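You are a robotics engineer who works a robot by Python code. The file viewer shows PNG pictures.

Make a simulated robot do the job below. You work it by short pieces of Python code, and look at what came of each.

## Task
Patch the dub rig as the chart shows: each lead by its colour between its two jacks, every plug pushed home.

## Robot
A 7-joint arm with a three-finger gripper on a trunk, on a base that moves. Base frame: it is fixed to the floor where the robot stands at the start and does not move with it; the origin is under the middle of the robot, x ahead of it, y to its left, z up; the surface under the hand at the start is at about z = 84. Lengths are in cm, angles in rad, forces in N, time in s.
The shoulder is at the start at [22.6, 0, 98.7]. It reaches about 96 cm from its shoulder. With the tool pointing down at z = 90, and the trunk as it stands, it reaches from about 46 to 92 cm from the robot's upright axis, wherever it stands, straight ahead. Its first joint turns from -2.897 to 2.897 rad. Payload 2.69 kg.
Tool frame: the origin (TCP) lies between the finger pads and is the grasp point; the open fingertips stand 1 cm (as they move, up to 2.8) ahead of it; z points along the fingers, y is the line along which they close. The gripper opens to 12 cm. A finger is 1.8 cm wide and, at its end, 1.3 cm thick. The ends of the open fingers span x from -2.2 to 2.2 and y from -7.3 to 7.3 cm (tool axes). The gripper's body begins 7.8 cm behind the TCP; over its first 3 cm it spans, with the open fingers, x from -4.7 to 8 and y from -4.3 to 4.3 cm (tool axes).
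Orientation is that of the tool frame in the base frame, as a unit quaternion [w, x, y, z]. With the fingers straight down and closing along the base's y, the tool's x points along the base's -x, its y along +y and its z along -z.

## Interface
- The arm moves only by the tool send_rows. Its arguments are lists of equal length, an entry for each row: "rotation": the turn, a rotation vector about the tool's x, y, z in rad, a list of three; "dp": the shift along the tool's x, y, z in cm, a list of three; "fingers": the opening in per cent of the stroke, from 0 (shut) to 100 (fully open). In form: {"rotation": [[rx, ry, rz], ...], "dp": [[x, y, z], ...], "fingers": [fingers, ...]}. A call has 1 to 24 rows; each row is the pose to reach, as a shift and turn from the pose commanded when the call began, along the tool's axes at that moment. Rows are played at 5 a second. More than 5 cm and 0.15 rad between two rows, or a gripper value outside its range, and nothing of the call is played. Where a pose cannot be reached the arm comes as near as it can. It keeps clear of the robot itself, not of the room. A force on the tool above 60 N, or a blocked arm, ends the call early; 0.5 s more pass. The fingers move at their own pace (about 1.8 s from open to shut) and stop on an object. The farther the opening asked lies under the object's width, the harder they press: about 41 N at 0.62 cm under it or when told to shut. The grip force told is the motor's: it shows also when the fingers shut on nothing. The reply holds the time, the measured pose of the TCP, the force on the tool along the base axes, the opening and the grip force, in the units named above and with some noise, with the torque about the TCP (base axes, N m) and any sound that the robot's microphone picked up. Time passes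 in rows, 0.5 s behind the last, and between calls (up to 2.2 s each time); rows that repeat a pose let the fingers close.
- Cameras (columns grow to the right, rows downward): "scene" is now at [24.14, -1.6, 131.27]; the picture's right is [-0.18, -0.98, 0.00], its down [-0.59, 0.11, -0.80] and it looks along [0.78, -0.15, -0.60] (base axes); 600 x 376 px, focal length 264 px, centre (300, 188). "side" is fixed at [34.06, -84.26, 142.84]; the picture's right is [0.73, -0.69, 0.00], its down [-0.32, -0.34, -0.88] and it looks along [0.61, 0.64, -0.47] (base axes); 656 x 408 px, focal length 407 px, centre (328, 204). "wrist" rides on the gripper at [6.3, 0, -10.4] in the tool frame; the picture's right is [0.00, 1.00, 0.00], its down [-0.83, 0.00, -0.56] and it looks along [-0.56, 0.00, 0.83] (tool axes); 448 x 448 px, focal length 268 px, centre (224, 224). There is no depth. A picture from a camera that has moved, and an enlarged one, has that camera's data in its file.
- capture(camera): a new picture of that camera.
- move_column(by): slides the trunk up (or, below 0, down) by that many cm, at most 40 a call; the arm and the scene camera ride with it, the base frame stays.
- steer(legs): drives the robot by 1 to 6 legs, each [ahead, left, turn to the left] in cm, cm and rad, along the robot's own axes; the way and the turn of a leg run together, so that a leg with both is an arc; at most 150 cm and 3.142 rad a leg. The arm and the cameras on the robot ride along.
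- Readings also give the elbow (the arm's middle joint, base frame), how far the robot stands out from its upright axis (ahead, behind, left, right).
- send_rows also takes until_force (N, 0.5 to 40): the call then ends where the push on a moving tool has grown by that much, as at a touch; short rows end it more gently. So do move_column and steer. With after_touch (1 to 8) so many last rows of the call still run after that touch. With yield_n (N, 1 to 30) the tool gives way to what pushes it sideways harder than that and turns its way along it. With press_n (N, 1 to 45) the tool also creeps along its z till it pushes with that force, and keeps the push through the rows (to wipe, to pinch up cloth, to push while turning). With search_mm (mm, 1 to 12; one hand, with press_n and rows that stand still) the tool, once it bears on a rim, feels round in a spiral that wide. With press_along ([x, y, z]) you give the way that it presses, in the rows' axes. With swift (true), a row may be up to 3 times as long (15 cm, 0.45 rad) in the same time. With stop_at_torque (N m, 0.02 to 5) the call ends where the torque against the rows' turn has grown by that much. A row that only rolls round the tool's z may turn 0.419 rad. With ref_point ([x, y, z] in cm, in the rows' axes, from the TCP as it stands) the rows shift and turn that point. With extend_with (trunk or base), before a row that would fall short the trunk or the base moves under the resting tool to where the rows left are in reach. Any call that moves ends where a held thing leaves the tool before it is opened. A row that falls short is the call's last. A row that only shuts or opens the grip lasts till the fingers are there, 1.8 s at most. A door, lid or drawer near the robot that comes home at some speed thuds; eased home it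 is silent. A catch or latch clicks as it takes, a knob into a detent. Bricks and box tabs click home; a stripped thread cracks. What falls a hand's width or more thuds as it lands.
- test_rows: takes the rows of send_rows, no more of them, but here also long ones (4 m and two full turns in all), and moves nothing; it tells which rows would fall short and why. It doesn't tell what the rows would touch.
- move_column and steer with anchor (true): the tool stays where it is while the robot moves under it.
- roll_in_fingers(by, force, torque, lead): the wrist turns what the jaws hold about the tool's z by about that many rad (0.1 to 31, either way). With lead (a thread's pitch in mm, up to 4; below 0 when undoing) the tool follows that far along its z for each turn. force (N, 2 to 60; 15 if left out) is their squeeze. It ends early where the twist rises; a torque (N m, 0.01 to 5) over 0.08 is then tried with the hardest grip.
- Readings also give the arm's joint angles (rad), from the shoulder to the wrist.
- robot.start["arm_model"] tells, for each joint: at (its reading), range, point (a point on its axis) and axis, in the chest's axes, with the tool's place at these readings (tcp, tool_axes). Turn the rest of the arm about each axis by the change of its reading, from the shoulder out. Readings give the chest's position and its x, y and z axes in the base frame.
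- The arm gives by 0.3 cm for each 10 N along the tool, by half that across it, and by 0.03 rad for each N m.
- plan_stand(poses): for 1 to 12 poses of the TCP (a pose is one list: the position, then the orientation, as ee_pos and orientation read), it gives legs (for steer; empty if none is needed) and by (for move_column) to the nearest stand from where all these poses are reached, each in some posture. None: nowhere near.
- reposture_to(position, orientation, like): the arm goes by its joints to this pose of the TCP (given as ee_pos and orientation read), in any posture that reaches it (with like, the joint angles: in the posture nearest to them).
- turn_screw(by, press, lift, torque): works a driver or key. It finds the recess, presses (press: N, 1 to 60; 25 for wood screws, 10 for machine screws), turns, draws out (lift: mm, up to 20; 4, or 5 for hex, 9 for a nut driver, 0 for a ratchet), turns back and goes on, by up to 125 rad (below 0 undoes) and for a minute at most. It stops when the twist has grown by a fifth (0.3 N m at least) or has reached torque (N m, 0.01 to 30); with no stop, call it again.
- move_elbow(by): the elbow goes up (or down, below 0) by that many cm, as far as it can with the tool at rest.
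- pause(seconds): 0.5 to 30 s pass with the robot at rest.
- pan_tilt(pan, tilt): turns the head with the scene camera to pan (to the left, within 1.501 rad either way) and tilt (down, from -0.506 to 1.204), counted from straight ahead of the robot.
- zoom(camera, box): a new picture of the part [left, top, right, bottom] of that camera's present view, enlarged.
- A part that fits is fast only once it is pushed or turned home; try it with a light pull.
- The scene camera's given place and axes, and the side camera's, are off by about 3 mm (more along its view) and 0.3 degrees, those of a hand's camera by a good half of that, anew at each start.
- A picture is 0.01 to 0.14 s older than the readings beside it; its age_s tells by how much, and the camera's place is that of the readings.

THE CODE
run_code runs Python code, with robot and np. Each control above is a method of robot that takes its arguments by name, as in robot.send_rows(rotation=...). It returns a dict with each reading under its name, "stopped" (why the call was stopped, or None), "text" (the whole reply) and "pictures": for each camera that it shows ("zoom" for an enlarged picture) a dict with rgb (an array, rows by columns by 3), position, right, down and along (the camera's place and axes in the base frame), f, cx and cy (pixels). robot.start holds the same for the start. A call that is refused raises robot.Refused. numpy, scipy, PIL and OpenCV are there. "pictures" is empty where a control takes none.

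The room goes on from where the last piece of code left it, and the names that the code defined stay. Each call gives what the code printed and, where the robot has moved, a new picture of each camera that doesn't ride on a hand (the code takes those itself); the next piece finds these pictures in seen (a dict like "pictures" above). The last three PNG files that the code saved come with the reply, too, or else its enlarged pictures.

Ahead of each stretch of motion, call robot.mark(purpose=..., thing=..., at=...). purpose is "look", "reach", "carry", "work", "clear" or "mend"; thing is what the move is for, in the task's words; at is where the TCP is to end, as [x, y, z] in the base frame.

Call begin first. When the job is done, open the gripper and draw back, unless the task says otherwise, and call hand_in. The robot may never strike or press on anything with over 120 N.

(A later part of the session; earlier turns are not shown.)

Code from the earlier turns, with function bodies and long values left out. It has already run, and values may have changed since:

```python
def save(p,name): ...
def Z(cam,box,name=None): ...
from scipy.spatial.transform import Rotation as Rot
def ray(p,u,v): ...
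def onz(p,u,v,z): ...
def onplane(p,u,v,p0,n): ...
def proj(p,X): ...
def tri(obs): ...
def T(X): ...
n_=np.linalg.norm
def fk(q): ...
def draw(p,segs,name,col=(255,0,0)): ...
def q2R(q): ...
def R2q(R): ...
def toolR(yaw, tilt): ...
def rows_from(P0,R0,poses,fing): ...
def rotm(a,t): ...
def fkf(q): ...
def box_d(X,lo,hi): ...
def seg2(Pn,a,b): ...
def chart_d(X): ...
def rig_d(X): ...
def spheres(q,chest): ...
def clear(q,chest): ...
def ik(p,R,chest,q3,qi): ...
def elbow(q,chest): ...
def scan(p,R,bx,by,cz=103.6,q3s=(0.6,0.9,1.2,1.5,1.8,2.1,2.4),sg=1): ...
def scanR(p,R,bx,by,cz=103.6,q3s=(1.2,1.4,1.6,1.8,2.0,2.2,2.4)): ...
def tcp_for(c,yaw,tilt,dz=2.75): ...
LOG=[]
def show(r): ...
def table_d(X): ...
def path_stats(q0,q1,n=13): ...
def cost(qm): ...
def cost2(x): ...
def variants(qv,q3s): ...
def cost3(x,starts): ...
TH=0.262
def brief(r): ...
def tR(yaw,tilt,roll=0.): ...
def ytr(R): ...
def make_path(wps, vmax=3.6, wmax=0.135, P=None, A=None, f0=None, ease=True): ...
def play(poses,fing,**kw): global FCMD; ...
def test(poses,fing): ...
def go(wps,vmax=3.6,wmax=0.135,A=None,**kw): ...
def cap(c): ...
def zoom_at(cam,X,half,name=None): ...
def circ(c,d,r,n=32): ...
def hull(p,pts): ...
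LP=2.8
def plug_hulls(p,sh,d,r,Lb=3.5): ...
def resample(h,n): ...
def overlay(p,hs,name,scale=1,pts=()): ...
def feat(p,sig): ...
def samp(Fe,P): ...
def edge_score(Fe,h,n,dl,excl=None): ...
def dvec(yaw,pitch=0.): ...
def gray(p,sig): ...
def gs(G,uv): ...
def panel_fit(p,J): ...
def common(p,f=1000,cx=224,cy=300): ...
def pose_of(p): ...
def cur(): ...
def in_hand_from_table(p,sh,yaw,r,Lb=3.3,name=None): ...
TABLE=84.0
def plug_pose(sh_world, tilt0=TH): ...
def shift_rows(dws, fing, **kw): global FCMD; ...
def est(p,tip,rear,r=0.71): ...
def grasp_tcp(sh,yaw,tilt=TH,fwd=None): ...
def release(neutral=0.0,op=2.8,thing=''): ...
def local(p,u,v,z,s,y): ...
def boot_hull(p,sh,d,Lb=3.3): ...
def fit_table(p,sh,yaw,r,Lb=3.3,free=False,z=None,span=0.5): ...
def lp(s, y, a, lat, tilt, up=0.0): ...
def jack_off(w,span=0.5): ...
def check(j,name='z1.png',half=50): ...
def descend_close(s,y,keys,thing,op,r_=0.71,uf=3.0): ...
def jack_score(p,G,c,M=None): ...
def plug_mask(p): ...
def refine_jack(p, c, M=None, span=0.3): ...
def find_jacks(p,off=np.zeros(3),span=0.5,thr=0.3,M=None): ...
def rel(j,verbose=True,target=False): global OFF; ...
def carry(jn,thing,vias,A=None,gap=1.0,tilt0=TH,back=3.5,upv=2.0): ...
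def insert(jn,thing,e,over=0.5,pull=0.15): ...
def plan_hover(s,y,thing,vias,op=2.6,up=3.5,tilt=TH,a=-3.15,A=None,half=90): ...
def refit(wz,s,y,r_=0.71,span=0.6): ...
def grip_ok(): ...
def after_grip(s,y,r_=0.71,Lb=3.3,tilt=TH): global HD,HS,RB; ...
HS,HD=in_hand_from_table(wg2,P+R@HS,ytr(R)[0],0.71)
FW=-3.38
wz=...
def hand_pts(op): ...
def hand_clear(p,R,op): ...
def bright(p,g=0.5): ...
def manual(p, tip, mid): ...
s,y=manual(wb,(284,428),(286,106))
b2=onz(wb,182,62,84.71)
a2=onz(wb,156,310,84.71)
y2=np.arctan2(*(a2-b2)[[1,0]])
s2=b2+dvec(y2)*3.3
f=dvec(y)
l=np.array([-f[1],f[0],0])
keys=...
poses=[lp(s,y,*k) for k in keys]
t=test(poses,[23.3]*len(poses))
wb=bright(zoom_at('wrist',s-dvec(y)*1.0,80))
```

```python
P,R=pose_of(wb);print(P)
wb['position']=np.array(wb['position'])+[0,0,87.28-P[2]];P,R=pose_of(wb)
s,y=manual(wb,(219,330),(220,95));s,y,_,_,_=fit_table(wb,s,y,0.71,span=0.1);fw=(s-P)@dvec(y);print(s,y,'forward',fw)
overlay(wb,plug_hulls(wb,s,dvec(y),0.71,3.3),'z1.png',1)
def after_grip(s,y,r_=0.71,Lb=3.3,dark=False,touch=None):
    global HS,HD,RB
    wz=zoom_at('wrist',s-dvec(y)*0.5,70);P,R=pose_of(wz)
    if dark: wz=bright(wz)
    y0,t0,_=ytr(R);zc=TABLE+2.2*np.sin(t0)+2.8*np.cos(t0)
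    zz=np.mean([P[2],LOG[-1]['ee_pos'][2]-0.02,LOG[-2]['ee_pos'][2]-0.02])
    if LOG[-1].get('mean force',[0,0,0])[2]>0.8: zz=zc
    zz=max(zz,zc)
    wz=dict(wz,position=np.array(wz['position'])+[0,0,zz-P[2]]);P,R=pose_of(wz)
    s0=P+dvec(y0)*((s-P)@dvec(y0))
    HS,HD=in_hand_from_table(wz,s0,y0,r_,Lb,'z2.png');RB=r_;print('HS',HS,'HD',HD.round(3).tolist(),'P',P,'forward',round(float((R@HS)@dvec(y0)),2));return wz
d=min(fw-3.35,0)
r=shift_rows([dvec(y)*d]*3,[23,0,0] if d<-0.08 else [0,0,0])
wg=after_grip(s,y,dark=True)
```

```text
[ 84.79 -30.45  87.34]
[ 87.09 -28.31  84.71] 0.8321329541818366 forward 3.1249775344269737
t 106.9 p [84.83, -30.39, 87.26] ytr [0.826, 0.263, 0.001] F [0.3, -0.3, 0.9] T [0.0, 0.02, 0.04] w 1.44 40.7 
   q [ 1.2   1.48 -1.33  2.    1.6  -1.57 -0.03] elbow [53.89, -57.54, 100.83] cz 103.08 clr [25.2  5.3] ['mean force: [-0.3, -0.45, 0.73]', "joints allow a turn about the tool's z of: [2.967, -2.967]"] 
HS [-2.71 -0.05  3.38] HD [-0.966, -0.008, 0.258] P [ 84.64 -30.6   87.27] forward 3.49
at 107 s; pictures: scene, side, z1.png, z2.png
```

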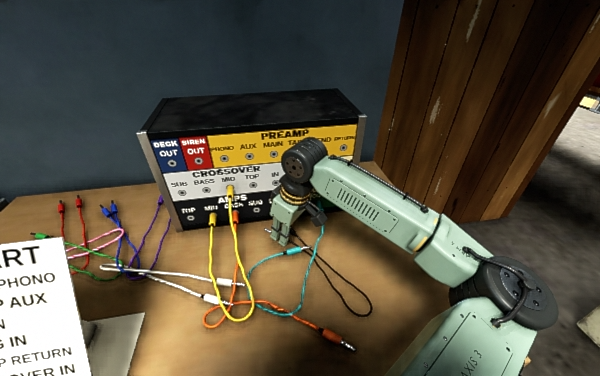

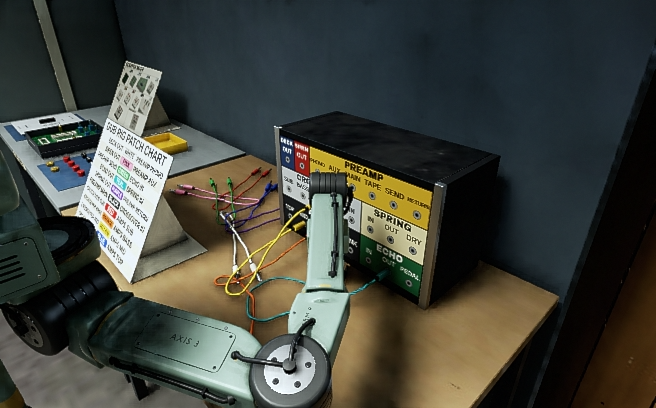

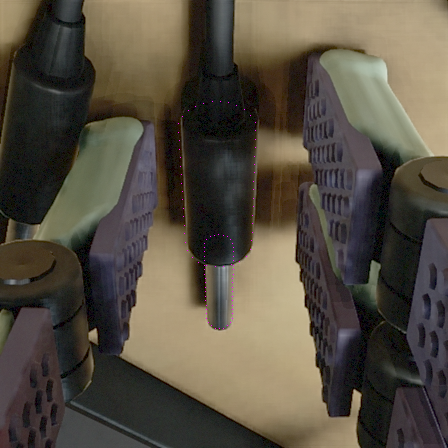

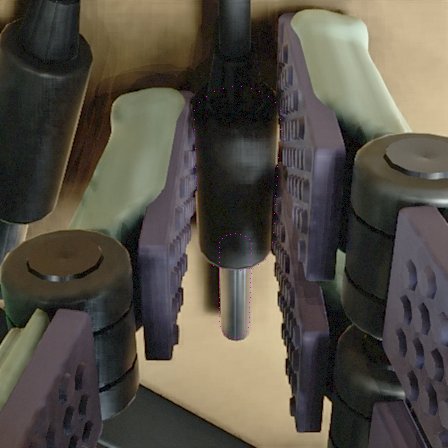

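```python
P,R=cur();a=ytr(R)
e=carry('CROSSOVER IN','black lead',[(P+[-1.0,-0.2,4.0],(a[0]-0.1,TH,0),0)],back=2.5,upv=-0.5)
```

```text
t 109.3 p [85.84, -29.84, 99.29] ytr [0.006, 0.261, 0.001] F [-0.1, 0.2, -1.1] T [0.01, -0.01, 0.0] w 1.44 41.3 
   q [ 1.12  1.77 -1.2   1.93  1.7  -1.67  0.86] elbow [55.93, -54.91, 111.65] cz 102.96 clr [25.3  6.7] ["joints allow a turn about the tool's z of: [2.094, -3.84]"] 
jacks 6 T res [0.01 0.03 0.03 0.02 0.06 0.01] off [0.09 0.04 0.04] shoulder-jack [-3.67  0.16  0.16] dir [1.0, 0.002, 0.0]
at 109 s; pictures: scene, side, z1.png
```

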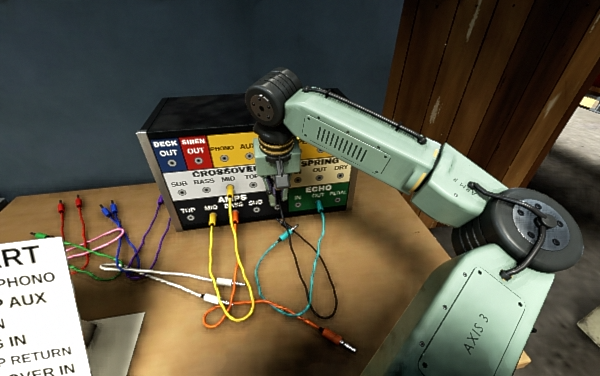

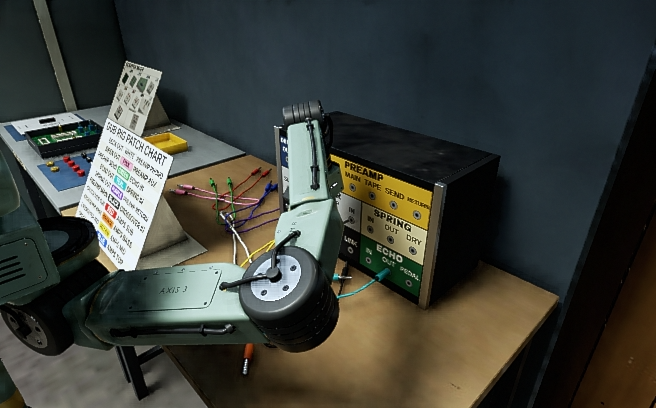

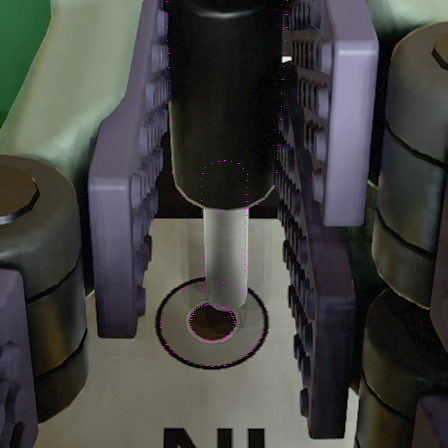

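```python
ok=insert('CROSSOVER IN','black lead',e)
kz=bright(zoom_at('scene',[83,-34,86],50),0.7);save(kz,'z2.png')
kd=bright(zoom_at('side',[83,-34,86],55),0.7);save(kd,'z3.png')
```

```text
t 111.2 p [88.16, -30.17, 99.16] ytr [0.006, 0.261, 0.001] F [-3.0, -0.9, 1.1] T [0.0, -0.02, -0.02] w 1.44 41.0 
   q [ 1.07  1.77 -1.22  1.85  1.67 -1.67  0.82] elbow [57.29, -54.16, 111.13] cz 102.96 clr [25.3  4.2] ["joints allow a turn about the tool's z of: [2.269, -3.84]"] 
jacks 5  res [0.03 0.02 0.04 0.01 0.05] off [ 0.14  0.12 -0.05] shoulder-jack [-1.21 -0.04  0.01] dir [1.0, 0.001, -0.001]
t 113.1 p [89.63, -30.08, 99.17] ytr [0.006, 0.249, -0.001] F [-10.8, 1.0, -1.0] T [0.02, 0.26, 0.0] w 1.44 40.9 
   q [ 1.03  1.77 -1.23  1.79  1.67 -1.68  0.8 ] elbow [58.36, -53.23, 111.24] cz 103.03 clr [25.3  3. ] ["joints allow a turn about the tool's z of: [2.269, -3.665]", 'heard: snap'] 
jacks 6  res [0.06 0.02 0.02 0.02 0.02 0.06] off [ 0.09  0.14 -0.1 ] shoulder-jack [ 0.06 -0.02  0.03] dir [1.0, 0.002, -0.012]
t 114.0 p [89.46, -30.13, 99.17] ytr [0.002, 0.267, -0.0] F [5.9, -1.0, 1.1] T [-0.05, -0.15, -0.06] w 1.44 40.9 
   q [ 1.04  1.77 -1.23  1.82  1.66 -1.66  0.81] elbow [58.0, -53.8, 111.08] cz 102.96 clr [25.2  3.2] ['mean force: [3.64, -1.13, 1.57]', "joints allow a turn about the tool's z of: [2.269, -3.665]"] 
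jacks 6  res [0.07 0.02 0.04 0.06 0.02 0.09] off [ 0.18 -0.01  0.06] shoulder-jack [ 0.06 -0.   -0.01] dir [1.0, 0.0, 0.005]
HOLDS
at 114 s; pictures: scene, side, z1.png, z2.png, z3.png
```

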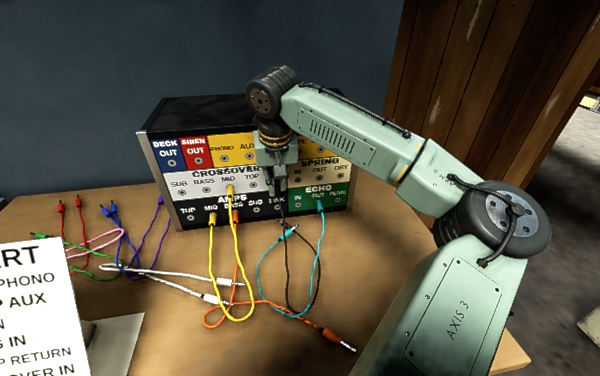

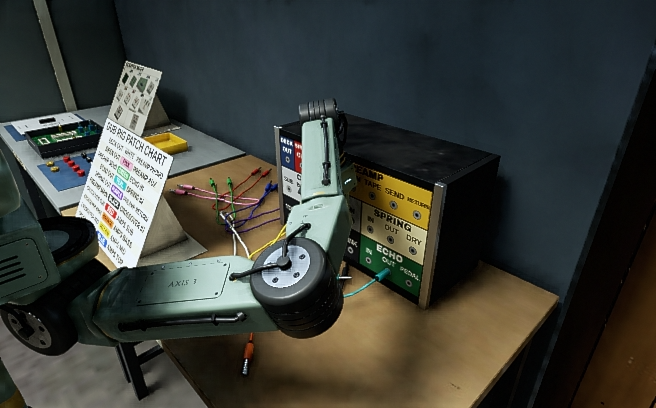

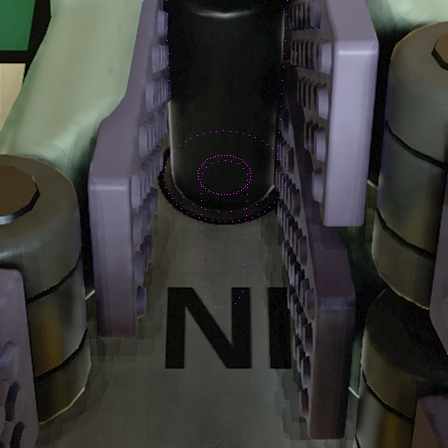

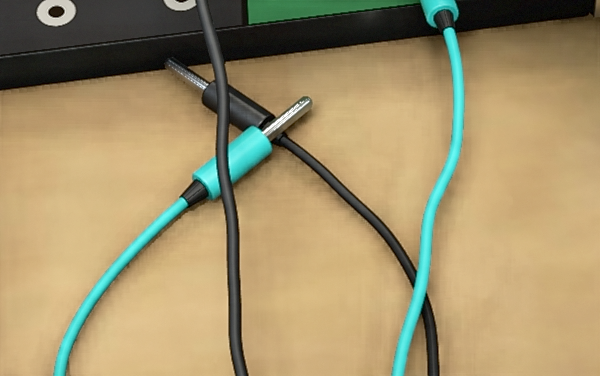

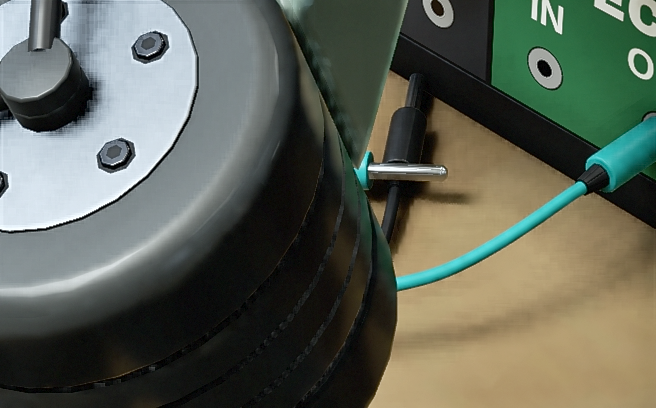

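```python
BL=np.array([onz(kz,u,v,z) for u,v,z in [(168,62,84.7),(270,130,84.7),(283,140,84.7),(310,162,84.4),(335,183,84.25),(360,206,84.22),(385,232,84.22),(412,275,84.22),(430,330,84.22)]]);print(BL)
print('teal',[onz(kz,u,v,z) for u,v,z in [(458,130,87.3),(432,210,86.3),(422,280,85.3),(400,376,84.3),(310,100,85.8),(200,187,84.7)]])
c=(BL[4]+BL[5])/2+[-0.15,0.45,0];yl=float(np.arctan2(*(BL[3]-BL[6])[[1,0]]));print(c,yl)
release(0.15,2.6,'black lead');P,R=cur()
pl,Rl=lp(c,yl,0,0,0.06,4.5);print(hand_clear(pl,Rl,2.6))
robot.mark(purpose='reach',thing='black lead',at=(pl-[0,0,4.5]).tolist())
r=go([(P+[-1.8,0,2.5],(0,TH,0),2.6),(P+[-6.5,-5.5,2.0],(0.3,0.2,0),2.6),(pl+[-0.5,-0.8,4],(yl,0.1,0),2.4),(pl,(yl,0.06,0),2.4)])
wz=bright(zoom_at('wrist',c+dvec(yl)*2,150),0.7);save(wz,'z1.png')
```

```text
[[ 92.85 -29.5   84.7 ]
 [ 87.73 -33.47  84.7 ]
 [ 87.03 -33.94  84.7 ]
 [ 85.81 -34.92  84.4 ]
 [ 84.56 -35.79  84.25]
 [ 83.13 -36.59  84.22]
 [ 81.56 -37.33  84.22]
 [ 79.18 -37.93  84.22]
 [ 76.43 -38.02  84.22]]
teal [array([ 83.82, -40.88,  87.3 ]), array([ 80.61, -39.02,  86.3 ]), array([ 78.02, -38.03,  85.3 ]), array([ 74.53, -36.38,  84.3 ]), array([ 88.15, -35.35,  85.8 ]), array([ 84.97, -30.03,  84.7 ])]
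[ 83.7  -35.74  84.23] 0.5157468100486103
t 114.7 p [89.43, -29.88, 99.0] ytr [0.004, 0.259, 0.001] F [0.0, 0.0, -0.1] T [0.0, 0.01, 0.0] w 2.61 0.0 
   q [ 1.04  1.78 -1.24  1.81  1.67 -1.66  0.81] elbow [57.84, -53.73, 111.67] cz 102.95 clr [25.2  3. ] ["joints allow a turn about the tool's z of: [2.269, -3.665]"] 
(4.4, 33.0)
t 117.1 p [83.66, -35.99, 91.4] ytr [0.514, 0.06, -0.001] F [-0.6, 0.4, -0.3] T [0.02, -0.02, -0.02] w 2.46 0.1 
   q [ 1.2   1.67 -1.33  1.89  1.73 -1.7   0.2 ] elbow [53.66, -57.12, 107.62] cz 103.09 clr [25.4  4. ] ["joints allow a turn about the tool's z of: [2.793, -3.142]"]
at 117 s; pictures: scene, side, z1.png
```

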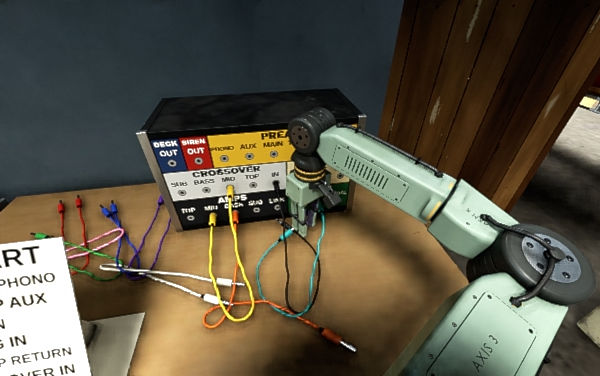

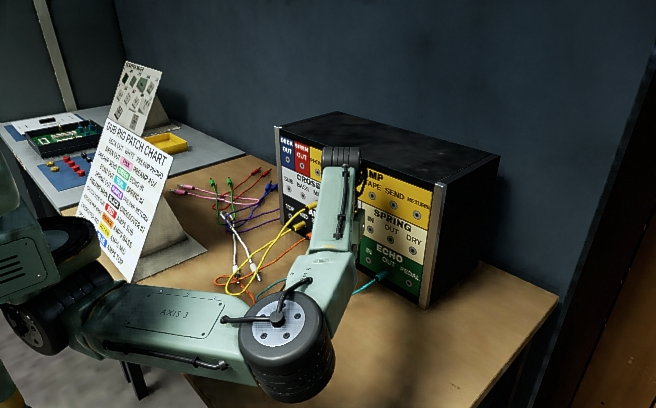

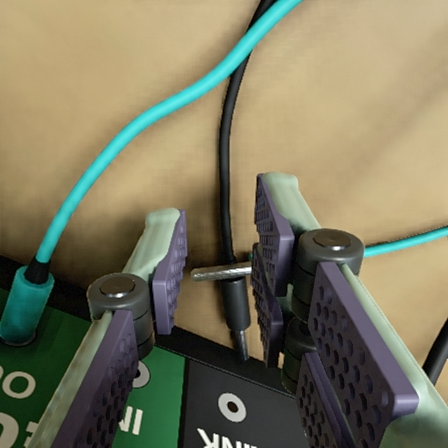

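```python
for nm,(u,v,z) in dict(k1=(232,90,84.22),k2=(225,140,84.22),k3=(224,190,84.25),k4=(227,235,84.5),tealpin=(250,270,85.6),teal_lead=(370,252,84.7),ts=(150,118,87),ts2=(220,72,86)).items(): print(nm,local(wz,u,v,z,c,yl))
lat=local(wz,225,150,84.22,c,yl)[1]
poses=[lp(c,yl,-1.0,lat,0.05,u) for u in (3.0,1.5,0.6,0.25,0.05,-0.1,-0.25,-0.4)]
r=play(poses,[18]*len(poses),until_force=2.5)
if cur()[0][2]<87.15:
    r=shift_rows([[0,0,0.0]]*2,[0,0])
    save(bright(zoom_at('wrist',c,110),0.7),'z1.png')
    if 0.2<r['width']<0.5:
        P,R=cur();a=ytr(R);d=np.array([-np.cos(0.6),-np.sin(0.6),0])
        robot.mark(purpose='work',thing='black lead',at=(P+d*9).tolist())
        r=go([(P+d*2+[0,0,0.4],a,0),(P+d*9+[0,0,0.5],a+[0.08,0,0],0)],vmax=1.8)
        kz=bright(zoom_at('scene',[80,-36,86],55),0.7);save(kz,'z2.png')
        wz=bright(cap('wrist'),0.7);save(wz,'z3.png')
```

```text
k1 [-3.87  0.26]
k2 [-1.95  0.01]
k3 [ 0.26 -0.02]
k4 [2.45 0.15]
tealpin [3.73 1.25]
teal_lead [3.27 7.15]
ts [-3.53 -2.6 ]
ts2 [-4.78 -0.22]
t 120.3 p [83.01, -35.83, 86.94] ytr [0.514, 0.051, 0.005] F [-0.8, 0.6, 0.4] T [0.0, 0.04, -0.01] w 2.13 0.1 
   q [ 1.22  1.61 -1.41  1.94  1.66 -1.66  0.21] elbow [52.8, -57.63, 104.91] cz 103.17 clr [25.4  4. ] ["joints allow a turn about the tool's z of: [2.793, -3.142]", "stopped in row 8: the force on the tool changed by as much as was asked; the commanded pose now lies on the row's line, as far along as the tool got"] STOP:stopped in row 8: the force on the tool changed by as much as was asked; the commanded pose now lies on the row's line, as far along as the tool got
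t 121.5 p [83.01, -35.84, 86.94] ytr [0.514, 0.051, 0.005] F [0.0, 0.0, 1.0] T [0.0, 0.01, -0.05] w 0.39 40.8 
   q [ 1.22  1.61 -1.41  1.94  1.66 -1.66  0.21] elbow [52.8, -57.63, 104.91] cz 103.17 clr [25.4  4. ] ['mean force: [-0.17, 0.23, 0.26]', "joints allow a turn about the tool's z of: [2.793, -3.142]"] 
t 123.6 p [75.65, -40.81, 87.44] ytr [0.593, 0.051, 0.001] F [3.3, 1.1, 0.4] T [-0.01, -0.03, 0.03] w 0.39 40.5 
   q [ 1.47  1.6  -1.36  2.11  1.7  -1.69  0.07] elbow [44.31, -60.41, 104.76] cz 102.65 clr [25.1 11.5] ["joints allow a turn about the tool's z of: [2.967, -2.967]"]
at 124 s; pictures: scene, side, z1.png, z2.png, z3.png
```

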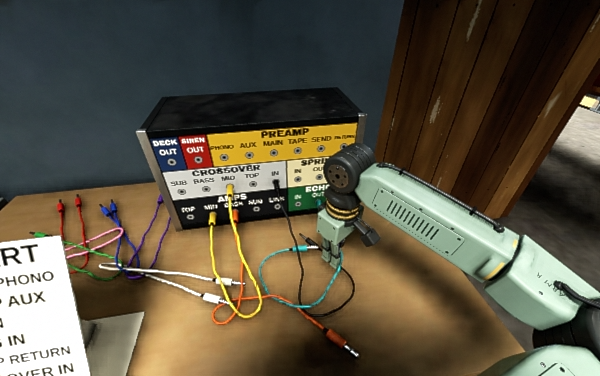

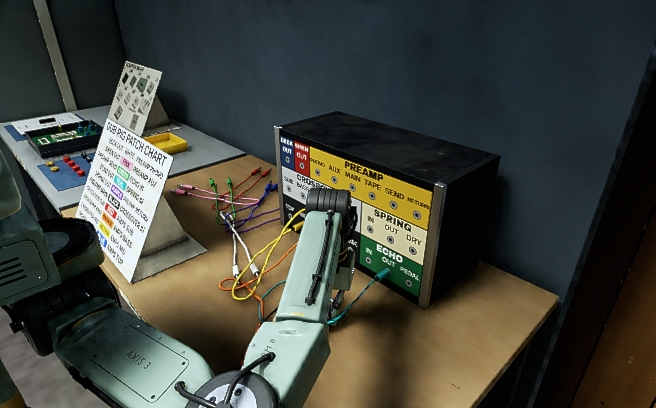

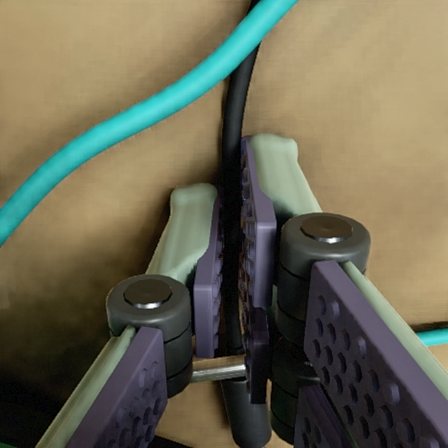

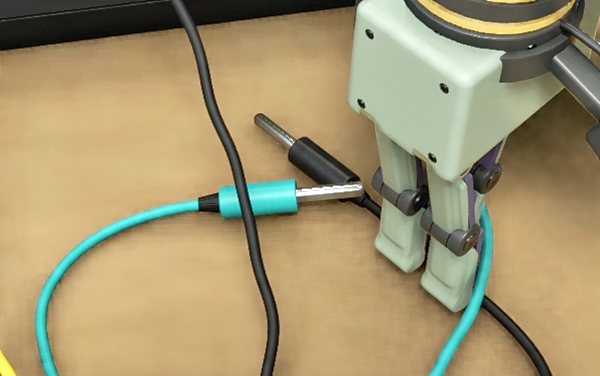

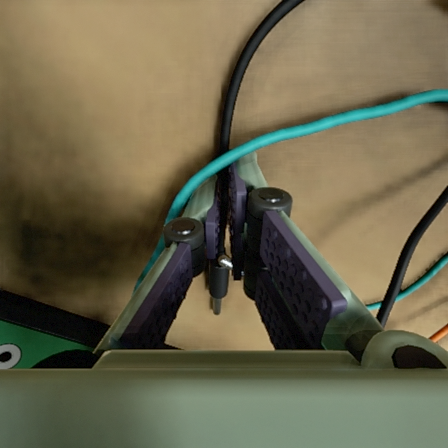

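```python
P,R=cur();a=ytr(R)
robot.mark(purpose='work',thing='black lead',at=(P+[0.5,-0.3,0]).tolist())
r=go([(P+[0.5,-0.3,-0.2],a+[-0.33,0,0],0)],vmax=1.8,wmax=0.08)
r=shift_rows([[0,0,0]]*2,[22,22])
kz=bright(zoom_at('scene',[80,-36,86],55),0.7);save(kz,'z2.png')
wz=bright(zoom_at('wrist',[82,-38,85],100),0.7);save(wz,'z3.png')
```

```text
t 125.3 p [76.17, -41.15, 86.99] ytr [0.265, 0.048, -0.0] F [2.3, 0.5, 0.6] T [0.02, -0.03, 0.04] w 0.39 41.0 
   q [ 1.46  1.6  -1.37  2.11  1.68 -1.68  0.39] elbow [45.02, -60.16, 104.75] cz 102.65 clr [25.2 11.2] ["joints allow a turn about the tool's z of: [2.618, -3.316]"] 
t 126.4 p [76.13, -41.19, 86.97] ytr [0.267, 0.049, 0.002] F [2.1, 0.7, 1.3] T [-0.02, -0.01, 0.05] w 2.63 0.1 
   q [ 1.47  1.6  -1.37  2.11  1.68 -1.68  0.39] elbow [45.02, -60.16, 104.75] cz 102.65 clr [25.1 11.2] ['mean force: [1.39, 0.41, 0.29]', "joints allow a turn about the tool's z of: [2.618, -3.316]"]
at 126 s; pictures: scene, side, z2.png, z3.png
```

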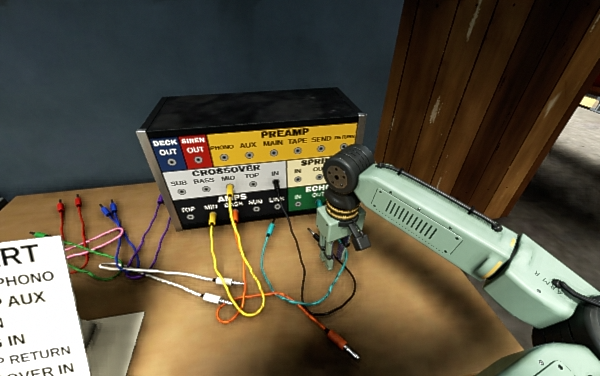

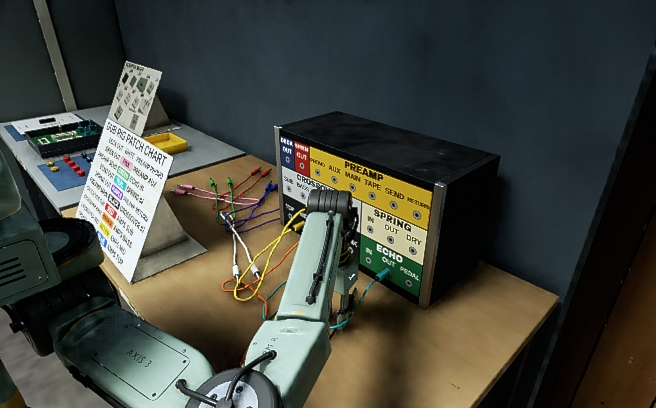

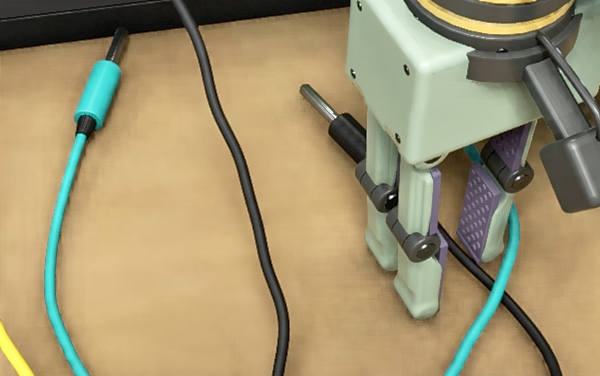

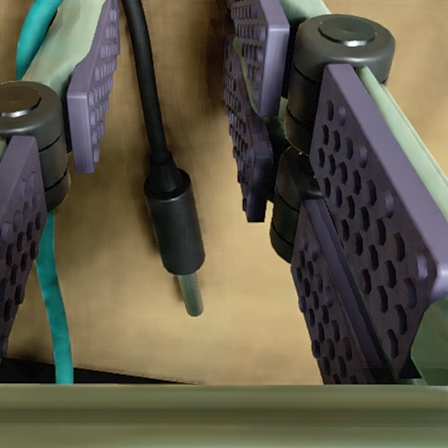

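```python
P,R=pose_of(wz);wz['position']=np.array(wz['position'])+[0,0,86.93-P[2]]
s,y=manual(wz,(197,315),(167,184));s,y,_,_,_=fit_table(wz,s,y,0.71,span=0.15);print(s,y)
overlay(wz,plug_hulls(wz,s,dvec(y),0.71,3.3),'z1.png',1)
f=dvec(y);l=np.array([-f[1],f[0],0]);P,R=cur();a0=(P-s)@f;l0=(P-s)@l-0.08;y0=ytr(R)[0];print(a0,l0)
poses=[]
for t in (0.12,0.3,0.5,0.7,0.87,0.97,1.0):
    p_,_=lp(s,y,a0+(FW-a0)*t,l0*max(0,1-2*t),0.05+(TH-0.05)*t,0.25*(1-t**3)+0.02);poses.append((p_,tR(y0+(y-y0)*min(1,2*t),0.05+(TH-0.05)*t)))
robot.mark(purpose='reach',thing='black lead',at=poses[-1][0].tolist())
r=play(poses,[22]*len(poses),until_force=5)
wb=bright(zoom_at('wrist',s-dvec(y)*1.0,80));save(wb,'z2.png')
def look_low(wb,s,y):
    P,R=pose_of(wb);t0=ytr(R)[1];zc=TABLE+2.2*np.sin(t0)+2.8*np.cos(t0)
    zz=max(zc,(P[2]+LOG[-1]['ee_pos'][2])/2);wb['position']=np.array(wb['position'])+[0,0,zz-P[2]];P,R=pose_of(wb)
    s,y,_,_,sc=fit_table(wb,s,y,0.71,span=0.5);f=dvec(y);fw=(s-P)@f;la=(s-P)@np.array([-f[1],f[0],0])+0.08
    print('forward',round(fw,2),'left',round(la,2),'dyaw',round(y-ytr(R)[0],3),'up',round(zz-zc,2),'score',round(sc,1));overlay(wb,plug_hulls(wb,s,f,0.71,3.3),'z1.png',1);return s,y,fw,la
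s,y,fw,la=look_low(wb,s,y)
```

```text
[ 84.17 -38.6   84.71] 0.42932995746627195
-8.496004742074792 0.963508329552227
t 129.0 p [81.12, -40.01, 87.4] ytr [0.419, 0.259, 0.002] F [0.3, 0.1, 0.5] T [0.0, 0.02, -0.01] w 2.63 0.1 
   q [ 1.45  1.54 -1.34  2.07  1.61 -1.53  0.21] elbow [44.98, -60.22, 102.5] cz 102.39 clr [24.9 10.6] ["joints allow a turn about the tool's z of: [2.793, -3.142]"] 
forward 2.53 left 0.63 dyaw 0.009 up 0.17 score 4.7
at 129 s; pictures: scene, side, z2.png, z1.png
```

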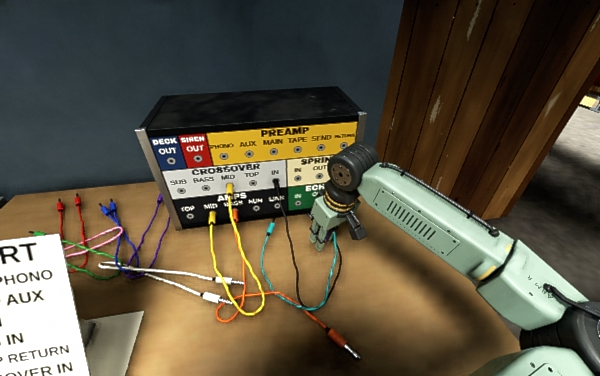

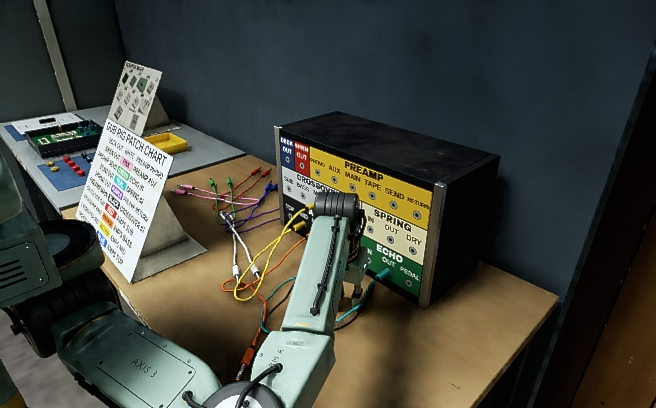

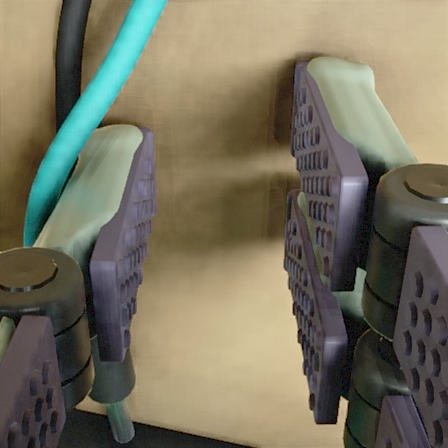

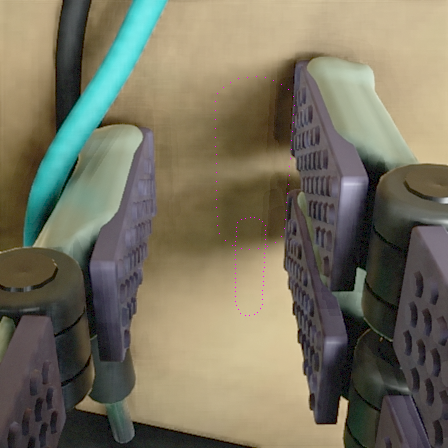

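```python
w=bright(cap('wrist'),0.6);save(w,'z1.png')
kd=bright(zoom_at('side',[85,-39,86],60),0.6);save(kd,'z2.png')
kz=bright(zoom_at('scene',[78,-38,86],70),0.7);save(kz,'z3.png')
print(onz(wb,125,441,84.71),onz(wb,113,385,84.71),[onz(wb,u,v,84.25) for u,v in [(70,110),(72,0)]])
```

```text
[ 92.81 -37.94  84.71] [ 90.03 -39.23  84.71] [array([ 82.08, -42.72,  84.25]), array([ 79.92, -43.3 ,  84.25])]
at 129 s; pictures: z1.png, z2.png, z3.png
```

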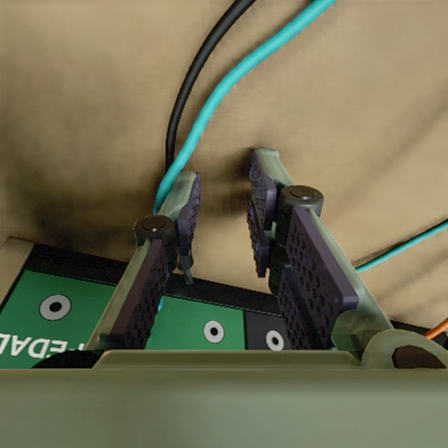

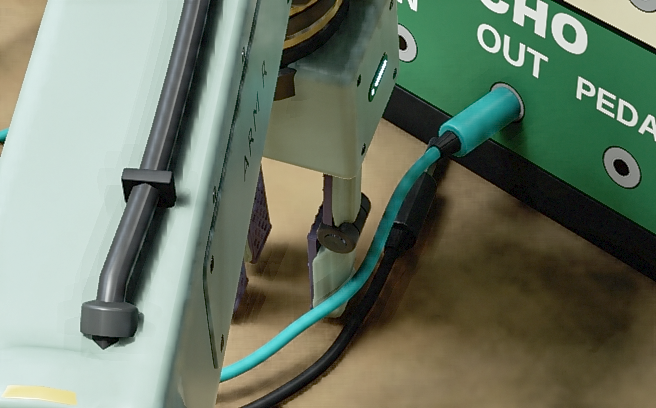

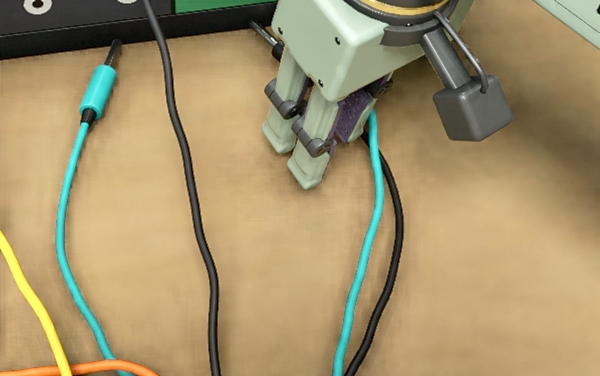

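```python
P,R=cur();a=ytr(R)
c=np.array([78.3,-43.3,84.2]);yl=0.15
pl,Rl=lp(c,yl,0,0,0.05,5.0)
robot.mark(purpose='mend',thing='black lead',at=(pl-[0,0,5]).tolist())
r=go([(P+[-0.3,0.4,4.5],a,2.6),(pl,(yl,0.05,0),2.2)],vmax=2.5)
wz=bright(zoom_at('wrist',c+dvec(yl)*1,170),0.7);save(wz,'z1.png')
kz=bright(zoom_at('scene',[76,-38,86],80),0.7);save(kz,'z3.png')
```

```text
t 130.7 p [78.37, -43.03, 92.09] ytr [0.15, 0.058, -0.0] F [-0.1, -0.7, 0.6] T [0.03, -0.03, 0.04] w 2.23 0.0 
   q [ 1.43  1.69 -1.3   1.98  1.76 -1.72  0.43] elbow [46.04, -60.02, 107.61] cz 102.57 clr [25.2  9.6] ["joints allow a turn about the tool's z of: [2.618, -3.316]"]
at 131 s; pictures: scene, side, z1.png, z3.png
```

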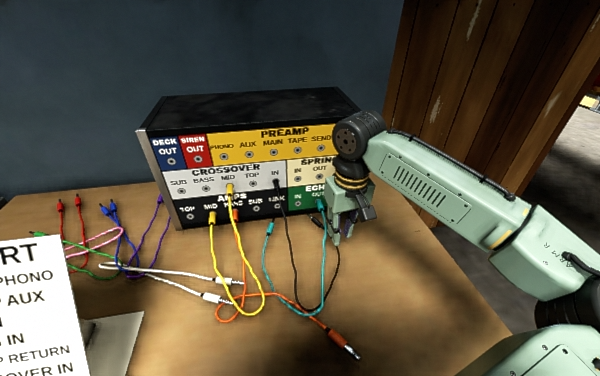

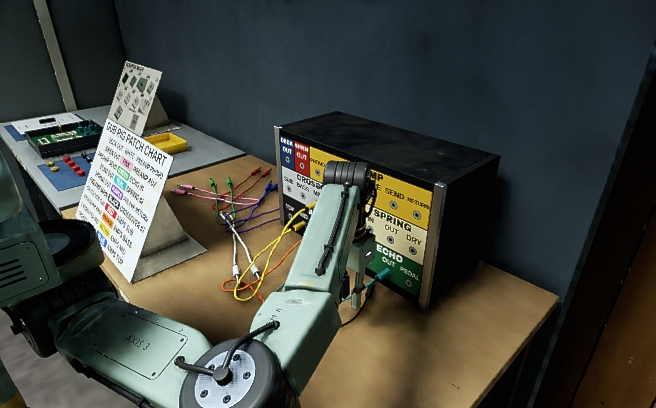

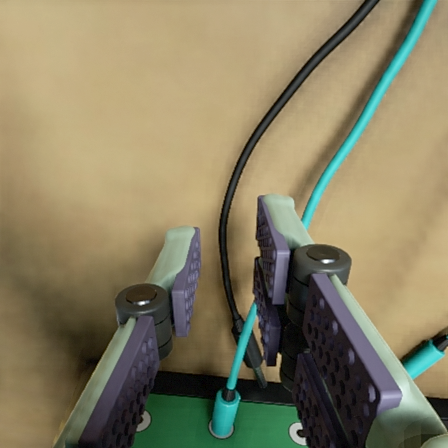

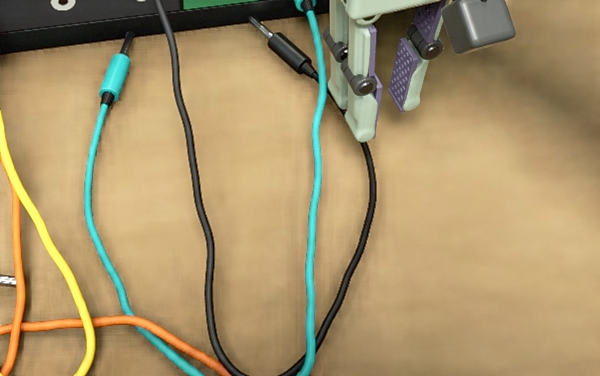

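```python
L_=np.array([onz(wz,u,v,84.22) for u,v in [(275,108),(255,137),(238,168),(227,205),(223,240),(226,280)]]);print(L_)
print([onz(wz,u,v,z) for u,v,z in [(360,122,85.2),(325,178,85.8),(305,220,86.4),(250,320,87.8)]])
xg=77.6;c=np.array([xg,np.interp(xg,L_[:,0],L_[:,1]),84.2]);yl=float(np.arctan2(np.interp(xg+2,L_[:,0],L_[:,1])-np.interp(xg-2,L_[:,0],L_[:,1]),4));print(c,yl)
poses=[lp(c,yl,0,-0.15,0.04,u) for u in (3.2,1.7,0.7,0.25,0.05,-0.1,-0.25,-0.4)]
r=play(poses,[17]*len(poses),until_force=2.5)
if cur()[0][2]<87.15:
    r=shift_rows([[0,0,0.0]]*2,[0,0])
    if 0.2<r['width']<0.5:
        P,R=cur();a=ytr(R)
        robot.mark(purpose='mend',thing='black lead',at=[70.5,-47.5,87.3])
        r=go([(P+[-2.5,-0.2,0.4],a,0),(P+[-5.5,-2.0,0.5],a+[-0.35,0,0],0),([70.0,-46.5,87.2],(-0.95,0.04,0),0)],vmax=1.8,wmax=0.1)
        kz=bright(zoom_at('scene',[74,-42,86],100),0.7);save(kz,'z2.png')
        wz=bright(cap('wrist'),0.7);save(wz,'z3.png')
```

```text
[[ 74.03 -41.6   84.22]
 [ 75.38 -42.25  84.22]
 [ 76.93 -42.8   84.22]
 [ 78.93 -43.04  84.22]
 [ 81.03 -42.94  84.22]
 [ 83.73 -42.35  84.22]]
[array([ 73.86, -37.94,  85.2 ]), array([ 76.28, -38.86,  85.8 ]), array([ 78.2 , -39.36,  86.4 ]), array([ 83.66, -41.05,  87.8 ])]
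[ 77.6  -42.88  84.2 ] -0.16819083610771576
Traceback (most recent call last):
  File "code74", line 6, in <module>
    r=play(poses,[17]*len(poses),until_force=2.5)
  File "code26", line 39, in play
    r=robot.send_rows(**rows_from(P,R,poses[i:j],fing[i:j]),**kw);brief(r);FCMD=float(fing[j-1])*0.12
Refused: row 1 steps farther than a row can; nothing moved
at 131 s; pictures: scene, side
```

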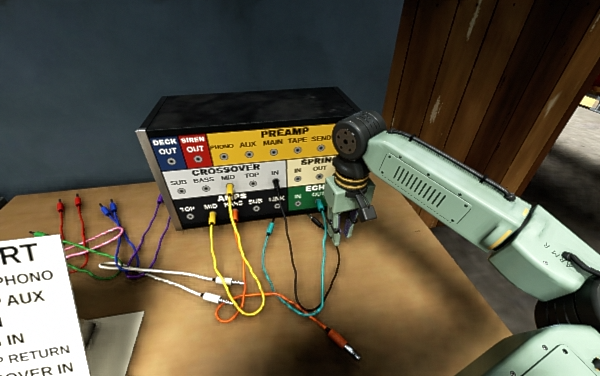

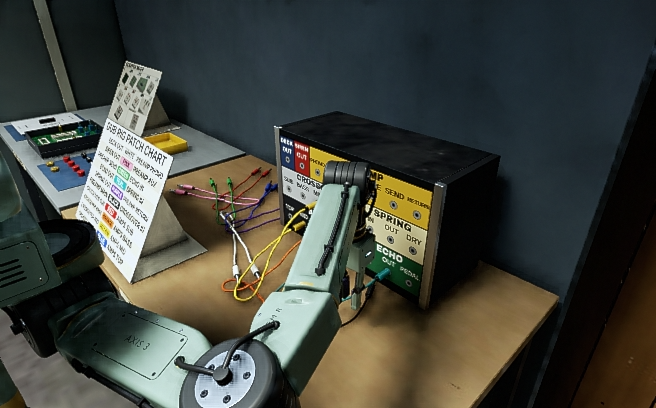

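```python
def blend(poses,n=3):
    # spread the turn from the present orientation over the first n rows
    P,R=cur();d=Rot.from_matrix(R@poses[0][1].T).as_rotvec();n=max(n,int(np.ceil(n_(d)/0.13)))
    return [(p,Rot.from_rotvec(d*max(0,1-(i+1)/n)).as_matrix()@Rr) for i,(p,Rr) in enumerate(poses)]
poses=blend([lp(c,yl,0,-0.15,0.04,u) for u in (3.8,2.6,1.5,0.7,0.25,0.05,-0.1,-0.25,-0.4)])
r=play(poses,[17]*len(poses),until_force=2.5)
if cur()[0][2]<87.15:
    r=shift_rows([[0,0,0.0]]*2,[0,0])
    if 0.2<r['width']<0.5:
        P,R=cur();a=ytr(R)
        robot.mark(purpose='mend',thing='black lead',at=[70.0,-46.5,87.2])
        r=go([(P+[-2.5,-0.2,0.4],a,0),(P+[-5.5,-1.8,0.5],a+[-0.3,0,0],0),([70.0,-46.5,87.2],(-1.0,0.04,0),0)],vmax=1.8,wmax=0.1)
        kz=bright(zoom_at('scene',[74,-42,86],100),0.7);save(kz,'z2.png')
        wz=bright(cap('wrist'),0.7);save(wz,'z3.png')
```

```text
t 133.8 p [77.69, -42.97, 86.88] ytr [-0.172, 0.04, -0.003] F [0.5, -0.3, 0.1] T [-0.02, 0.01, 0.01] w 2.05 0.0 
   q [ 1.45  1.65 -1.41  2.04  1.68 -1.66  0.78] elbow [45.43, -60.03, 106.02] cz 102.73 clr [25.3  9.6] ["joints allow a turn about the tool's z of: [2.269, -3.665]", "stopped in row 8: the force on the tool changed by as much as was asked; the commanded pose now lies on the row's line, as far along as the tool got"] STOP:stopped in row 8: the force on the tool changed by as much as was asked; the commanded pose now lies on the row's line, as far along as the tool got
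t 134.9 p [77.69, -42.97, 86.88] ytr [-0.172, 0.04, -0.003] F [-0.5, 0.2, -0.2] T [-0.02, 0.0, 0.01] w 0.36 40.6 
   q [ 1.45  1.65 -1.41  2.04  1.68 -1.66  0.78] elbow [45.53, -60.08, 105.86] cz 102.73 clr [25.3  9.6] ['mean force: [0.28, 0.14, -0.15]', "joints allow a turn about the tool's z of: [2.269, -3.665]"] 
t 137.7 p [70.05, -46.65, 87.18] ytr [-1.003, 0.041, -0.005] F [0.1, 0.1, 0.2] T [0.0, -0.01, -0.02] w 0.36 40.8 
   q [ 1.69  1.69 -1.4   2.19  1.73 -1.65  1.53] elbow [37.08, -61.04, 107.41] cz 102.51 clr [25.2 16.9] ["joints allow a turn about the tool's z of: [1.396, -4.538]"]
at 138 s; pictures: scene, side, z2.png, z3.png
```

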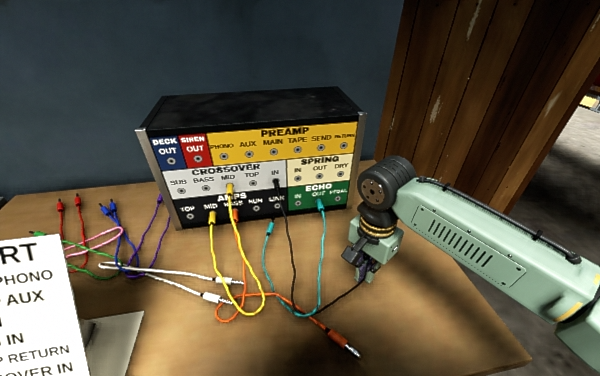

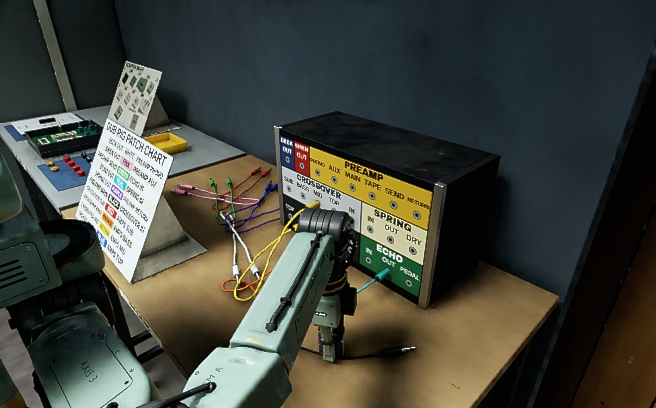

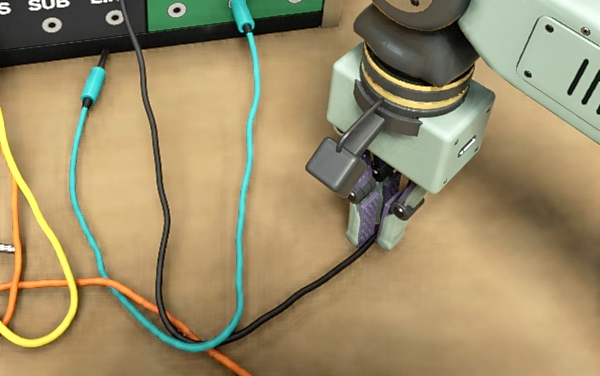

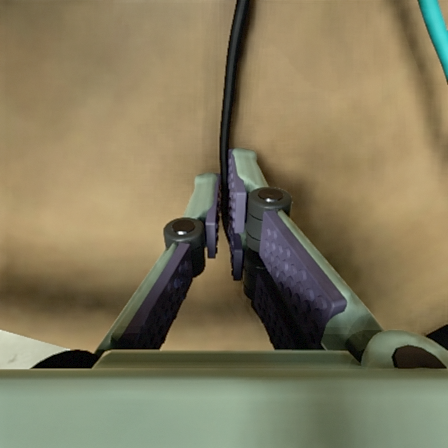

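```python
r=shift_rows([[0,0,0],[0,0,0],[0,0,1.5],[0,0,3.0]],[23,23,23,23])
kd=bright(zoom_at('side',[79,-54,85],70),0.6);save(kd,'z2.png')
wz=bright(cap('wrist'),0.7);save(wz,'z3.png')
```

```text
t 139.4 p [70.16, -46.66, 90.06] ytr [-1.013, 0.04, -0.003] F [0.9, 0.1, -0.4] T [0.01, -0.03, -0.02] w 2.75 0.0 
   q [ 1.68  1.72 -1.33  2.17  1.79 -1.69  1.53] elbow [36.92, -60.64, 108.48] cz 102.51 clr [25.2 17. ] ["joints allow a turn about the tool's z of: [1.396, -4.538]"]
at 139 s; pictures: scene, side, z2.png, z3.png
```

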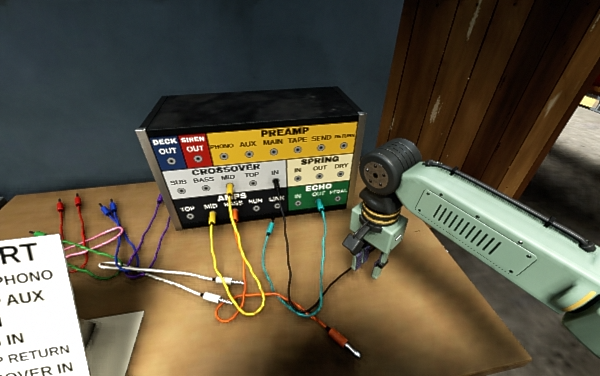

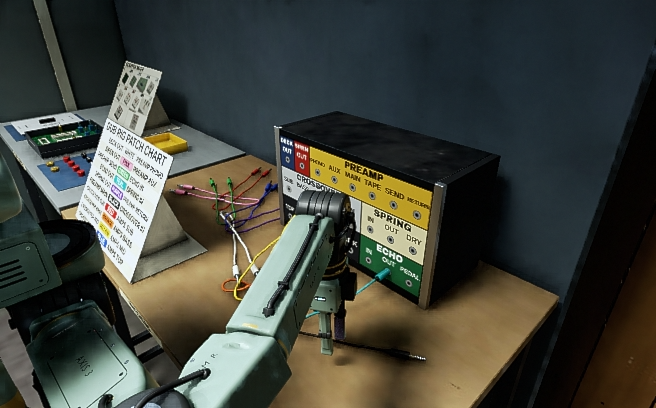

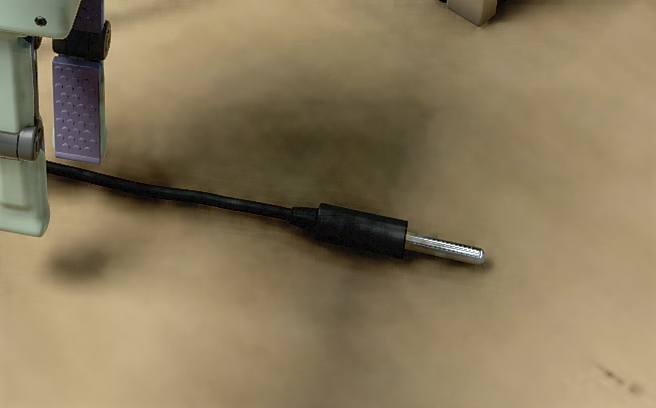

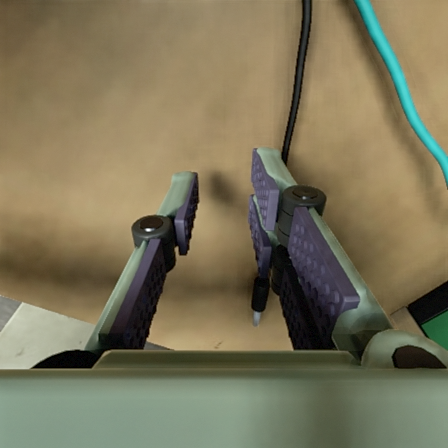

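```python
s,y,L=est(kd,(484,257),(320,221));s,y,_,_,_=fit_table(kd,s,y,0.71,span=0.2);print(s,y,L)
wz=plan_hover(s+[0.25,0.1,0],y,'black lead',[],op=2.8,a=FW)
wz=bright(wz);s,y=refit(wz,s+[0.25,0.1,0],y)
```

```text
[ 79.97 -57.    84.71] -1.0304207709254423 6.201037246801709
t 141.0 p [78.5, -54.09, 90.88] ytr [-1.031, 0.257, -0.002] F [-0.3, -0.2, 0.5] T [0.01, -0.02, 0.01] w 2.75 0.1 
   q [ 1.56  1.75 -1.41  1.96  1.54 -1.62  1.44] elbow [41.27, -60.18, 109.87] cz 102.79 clr [25.2 11.4] ["joints allow a turn about the tool's z of: [1.571, -4.363]"] 
plug [ 80.4  -57.01  84.71] -1.041 score 7.8
at 141 s; pictures: scene, side, z1.png
```

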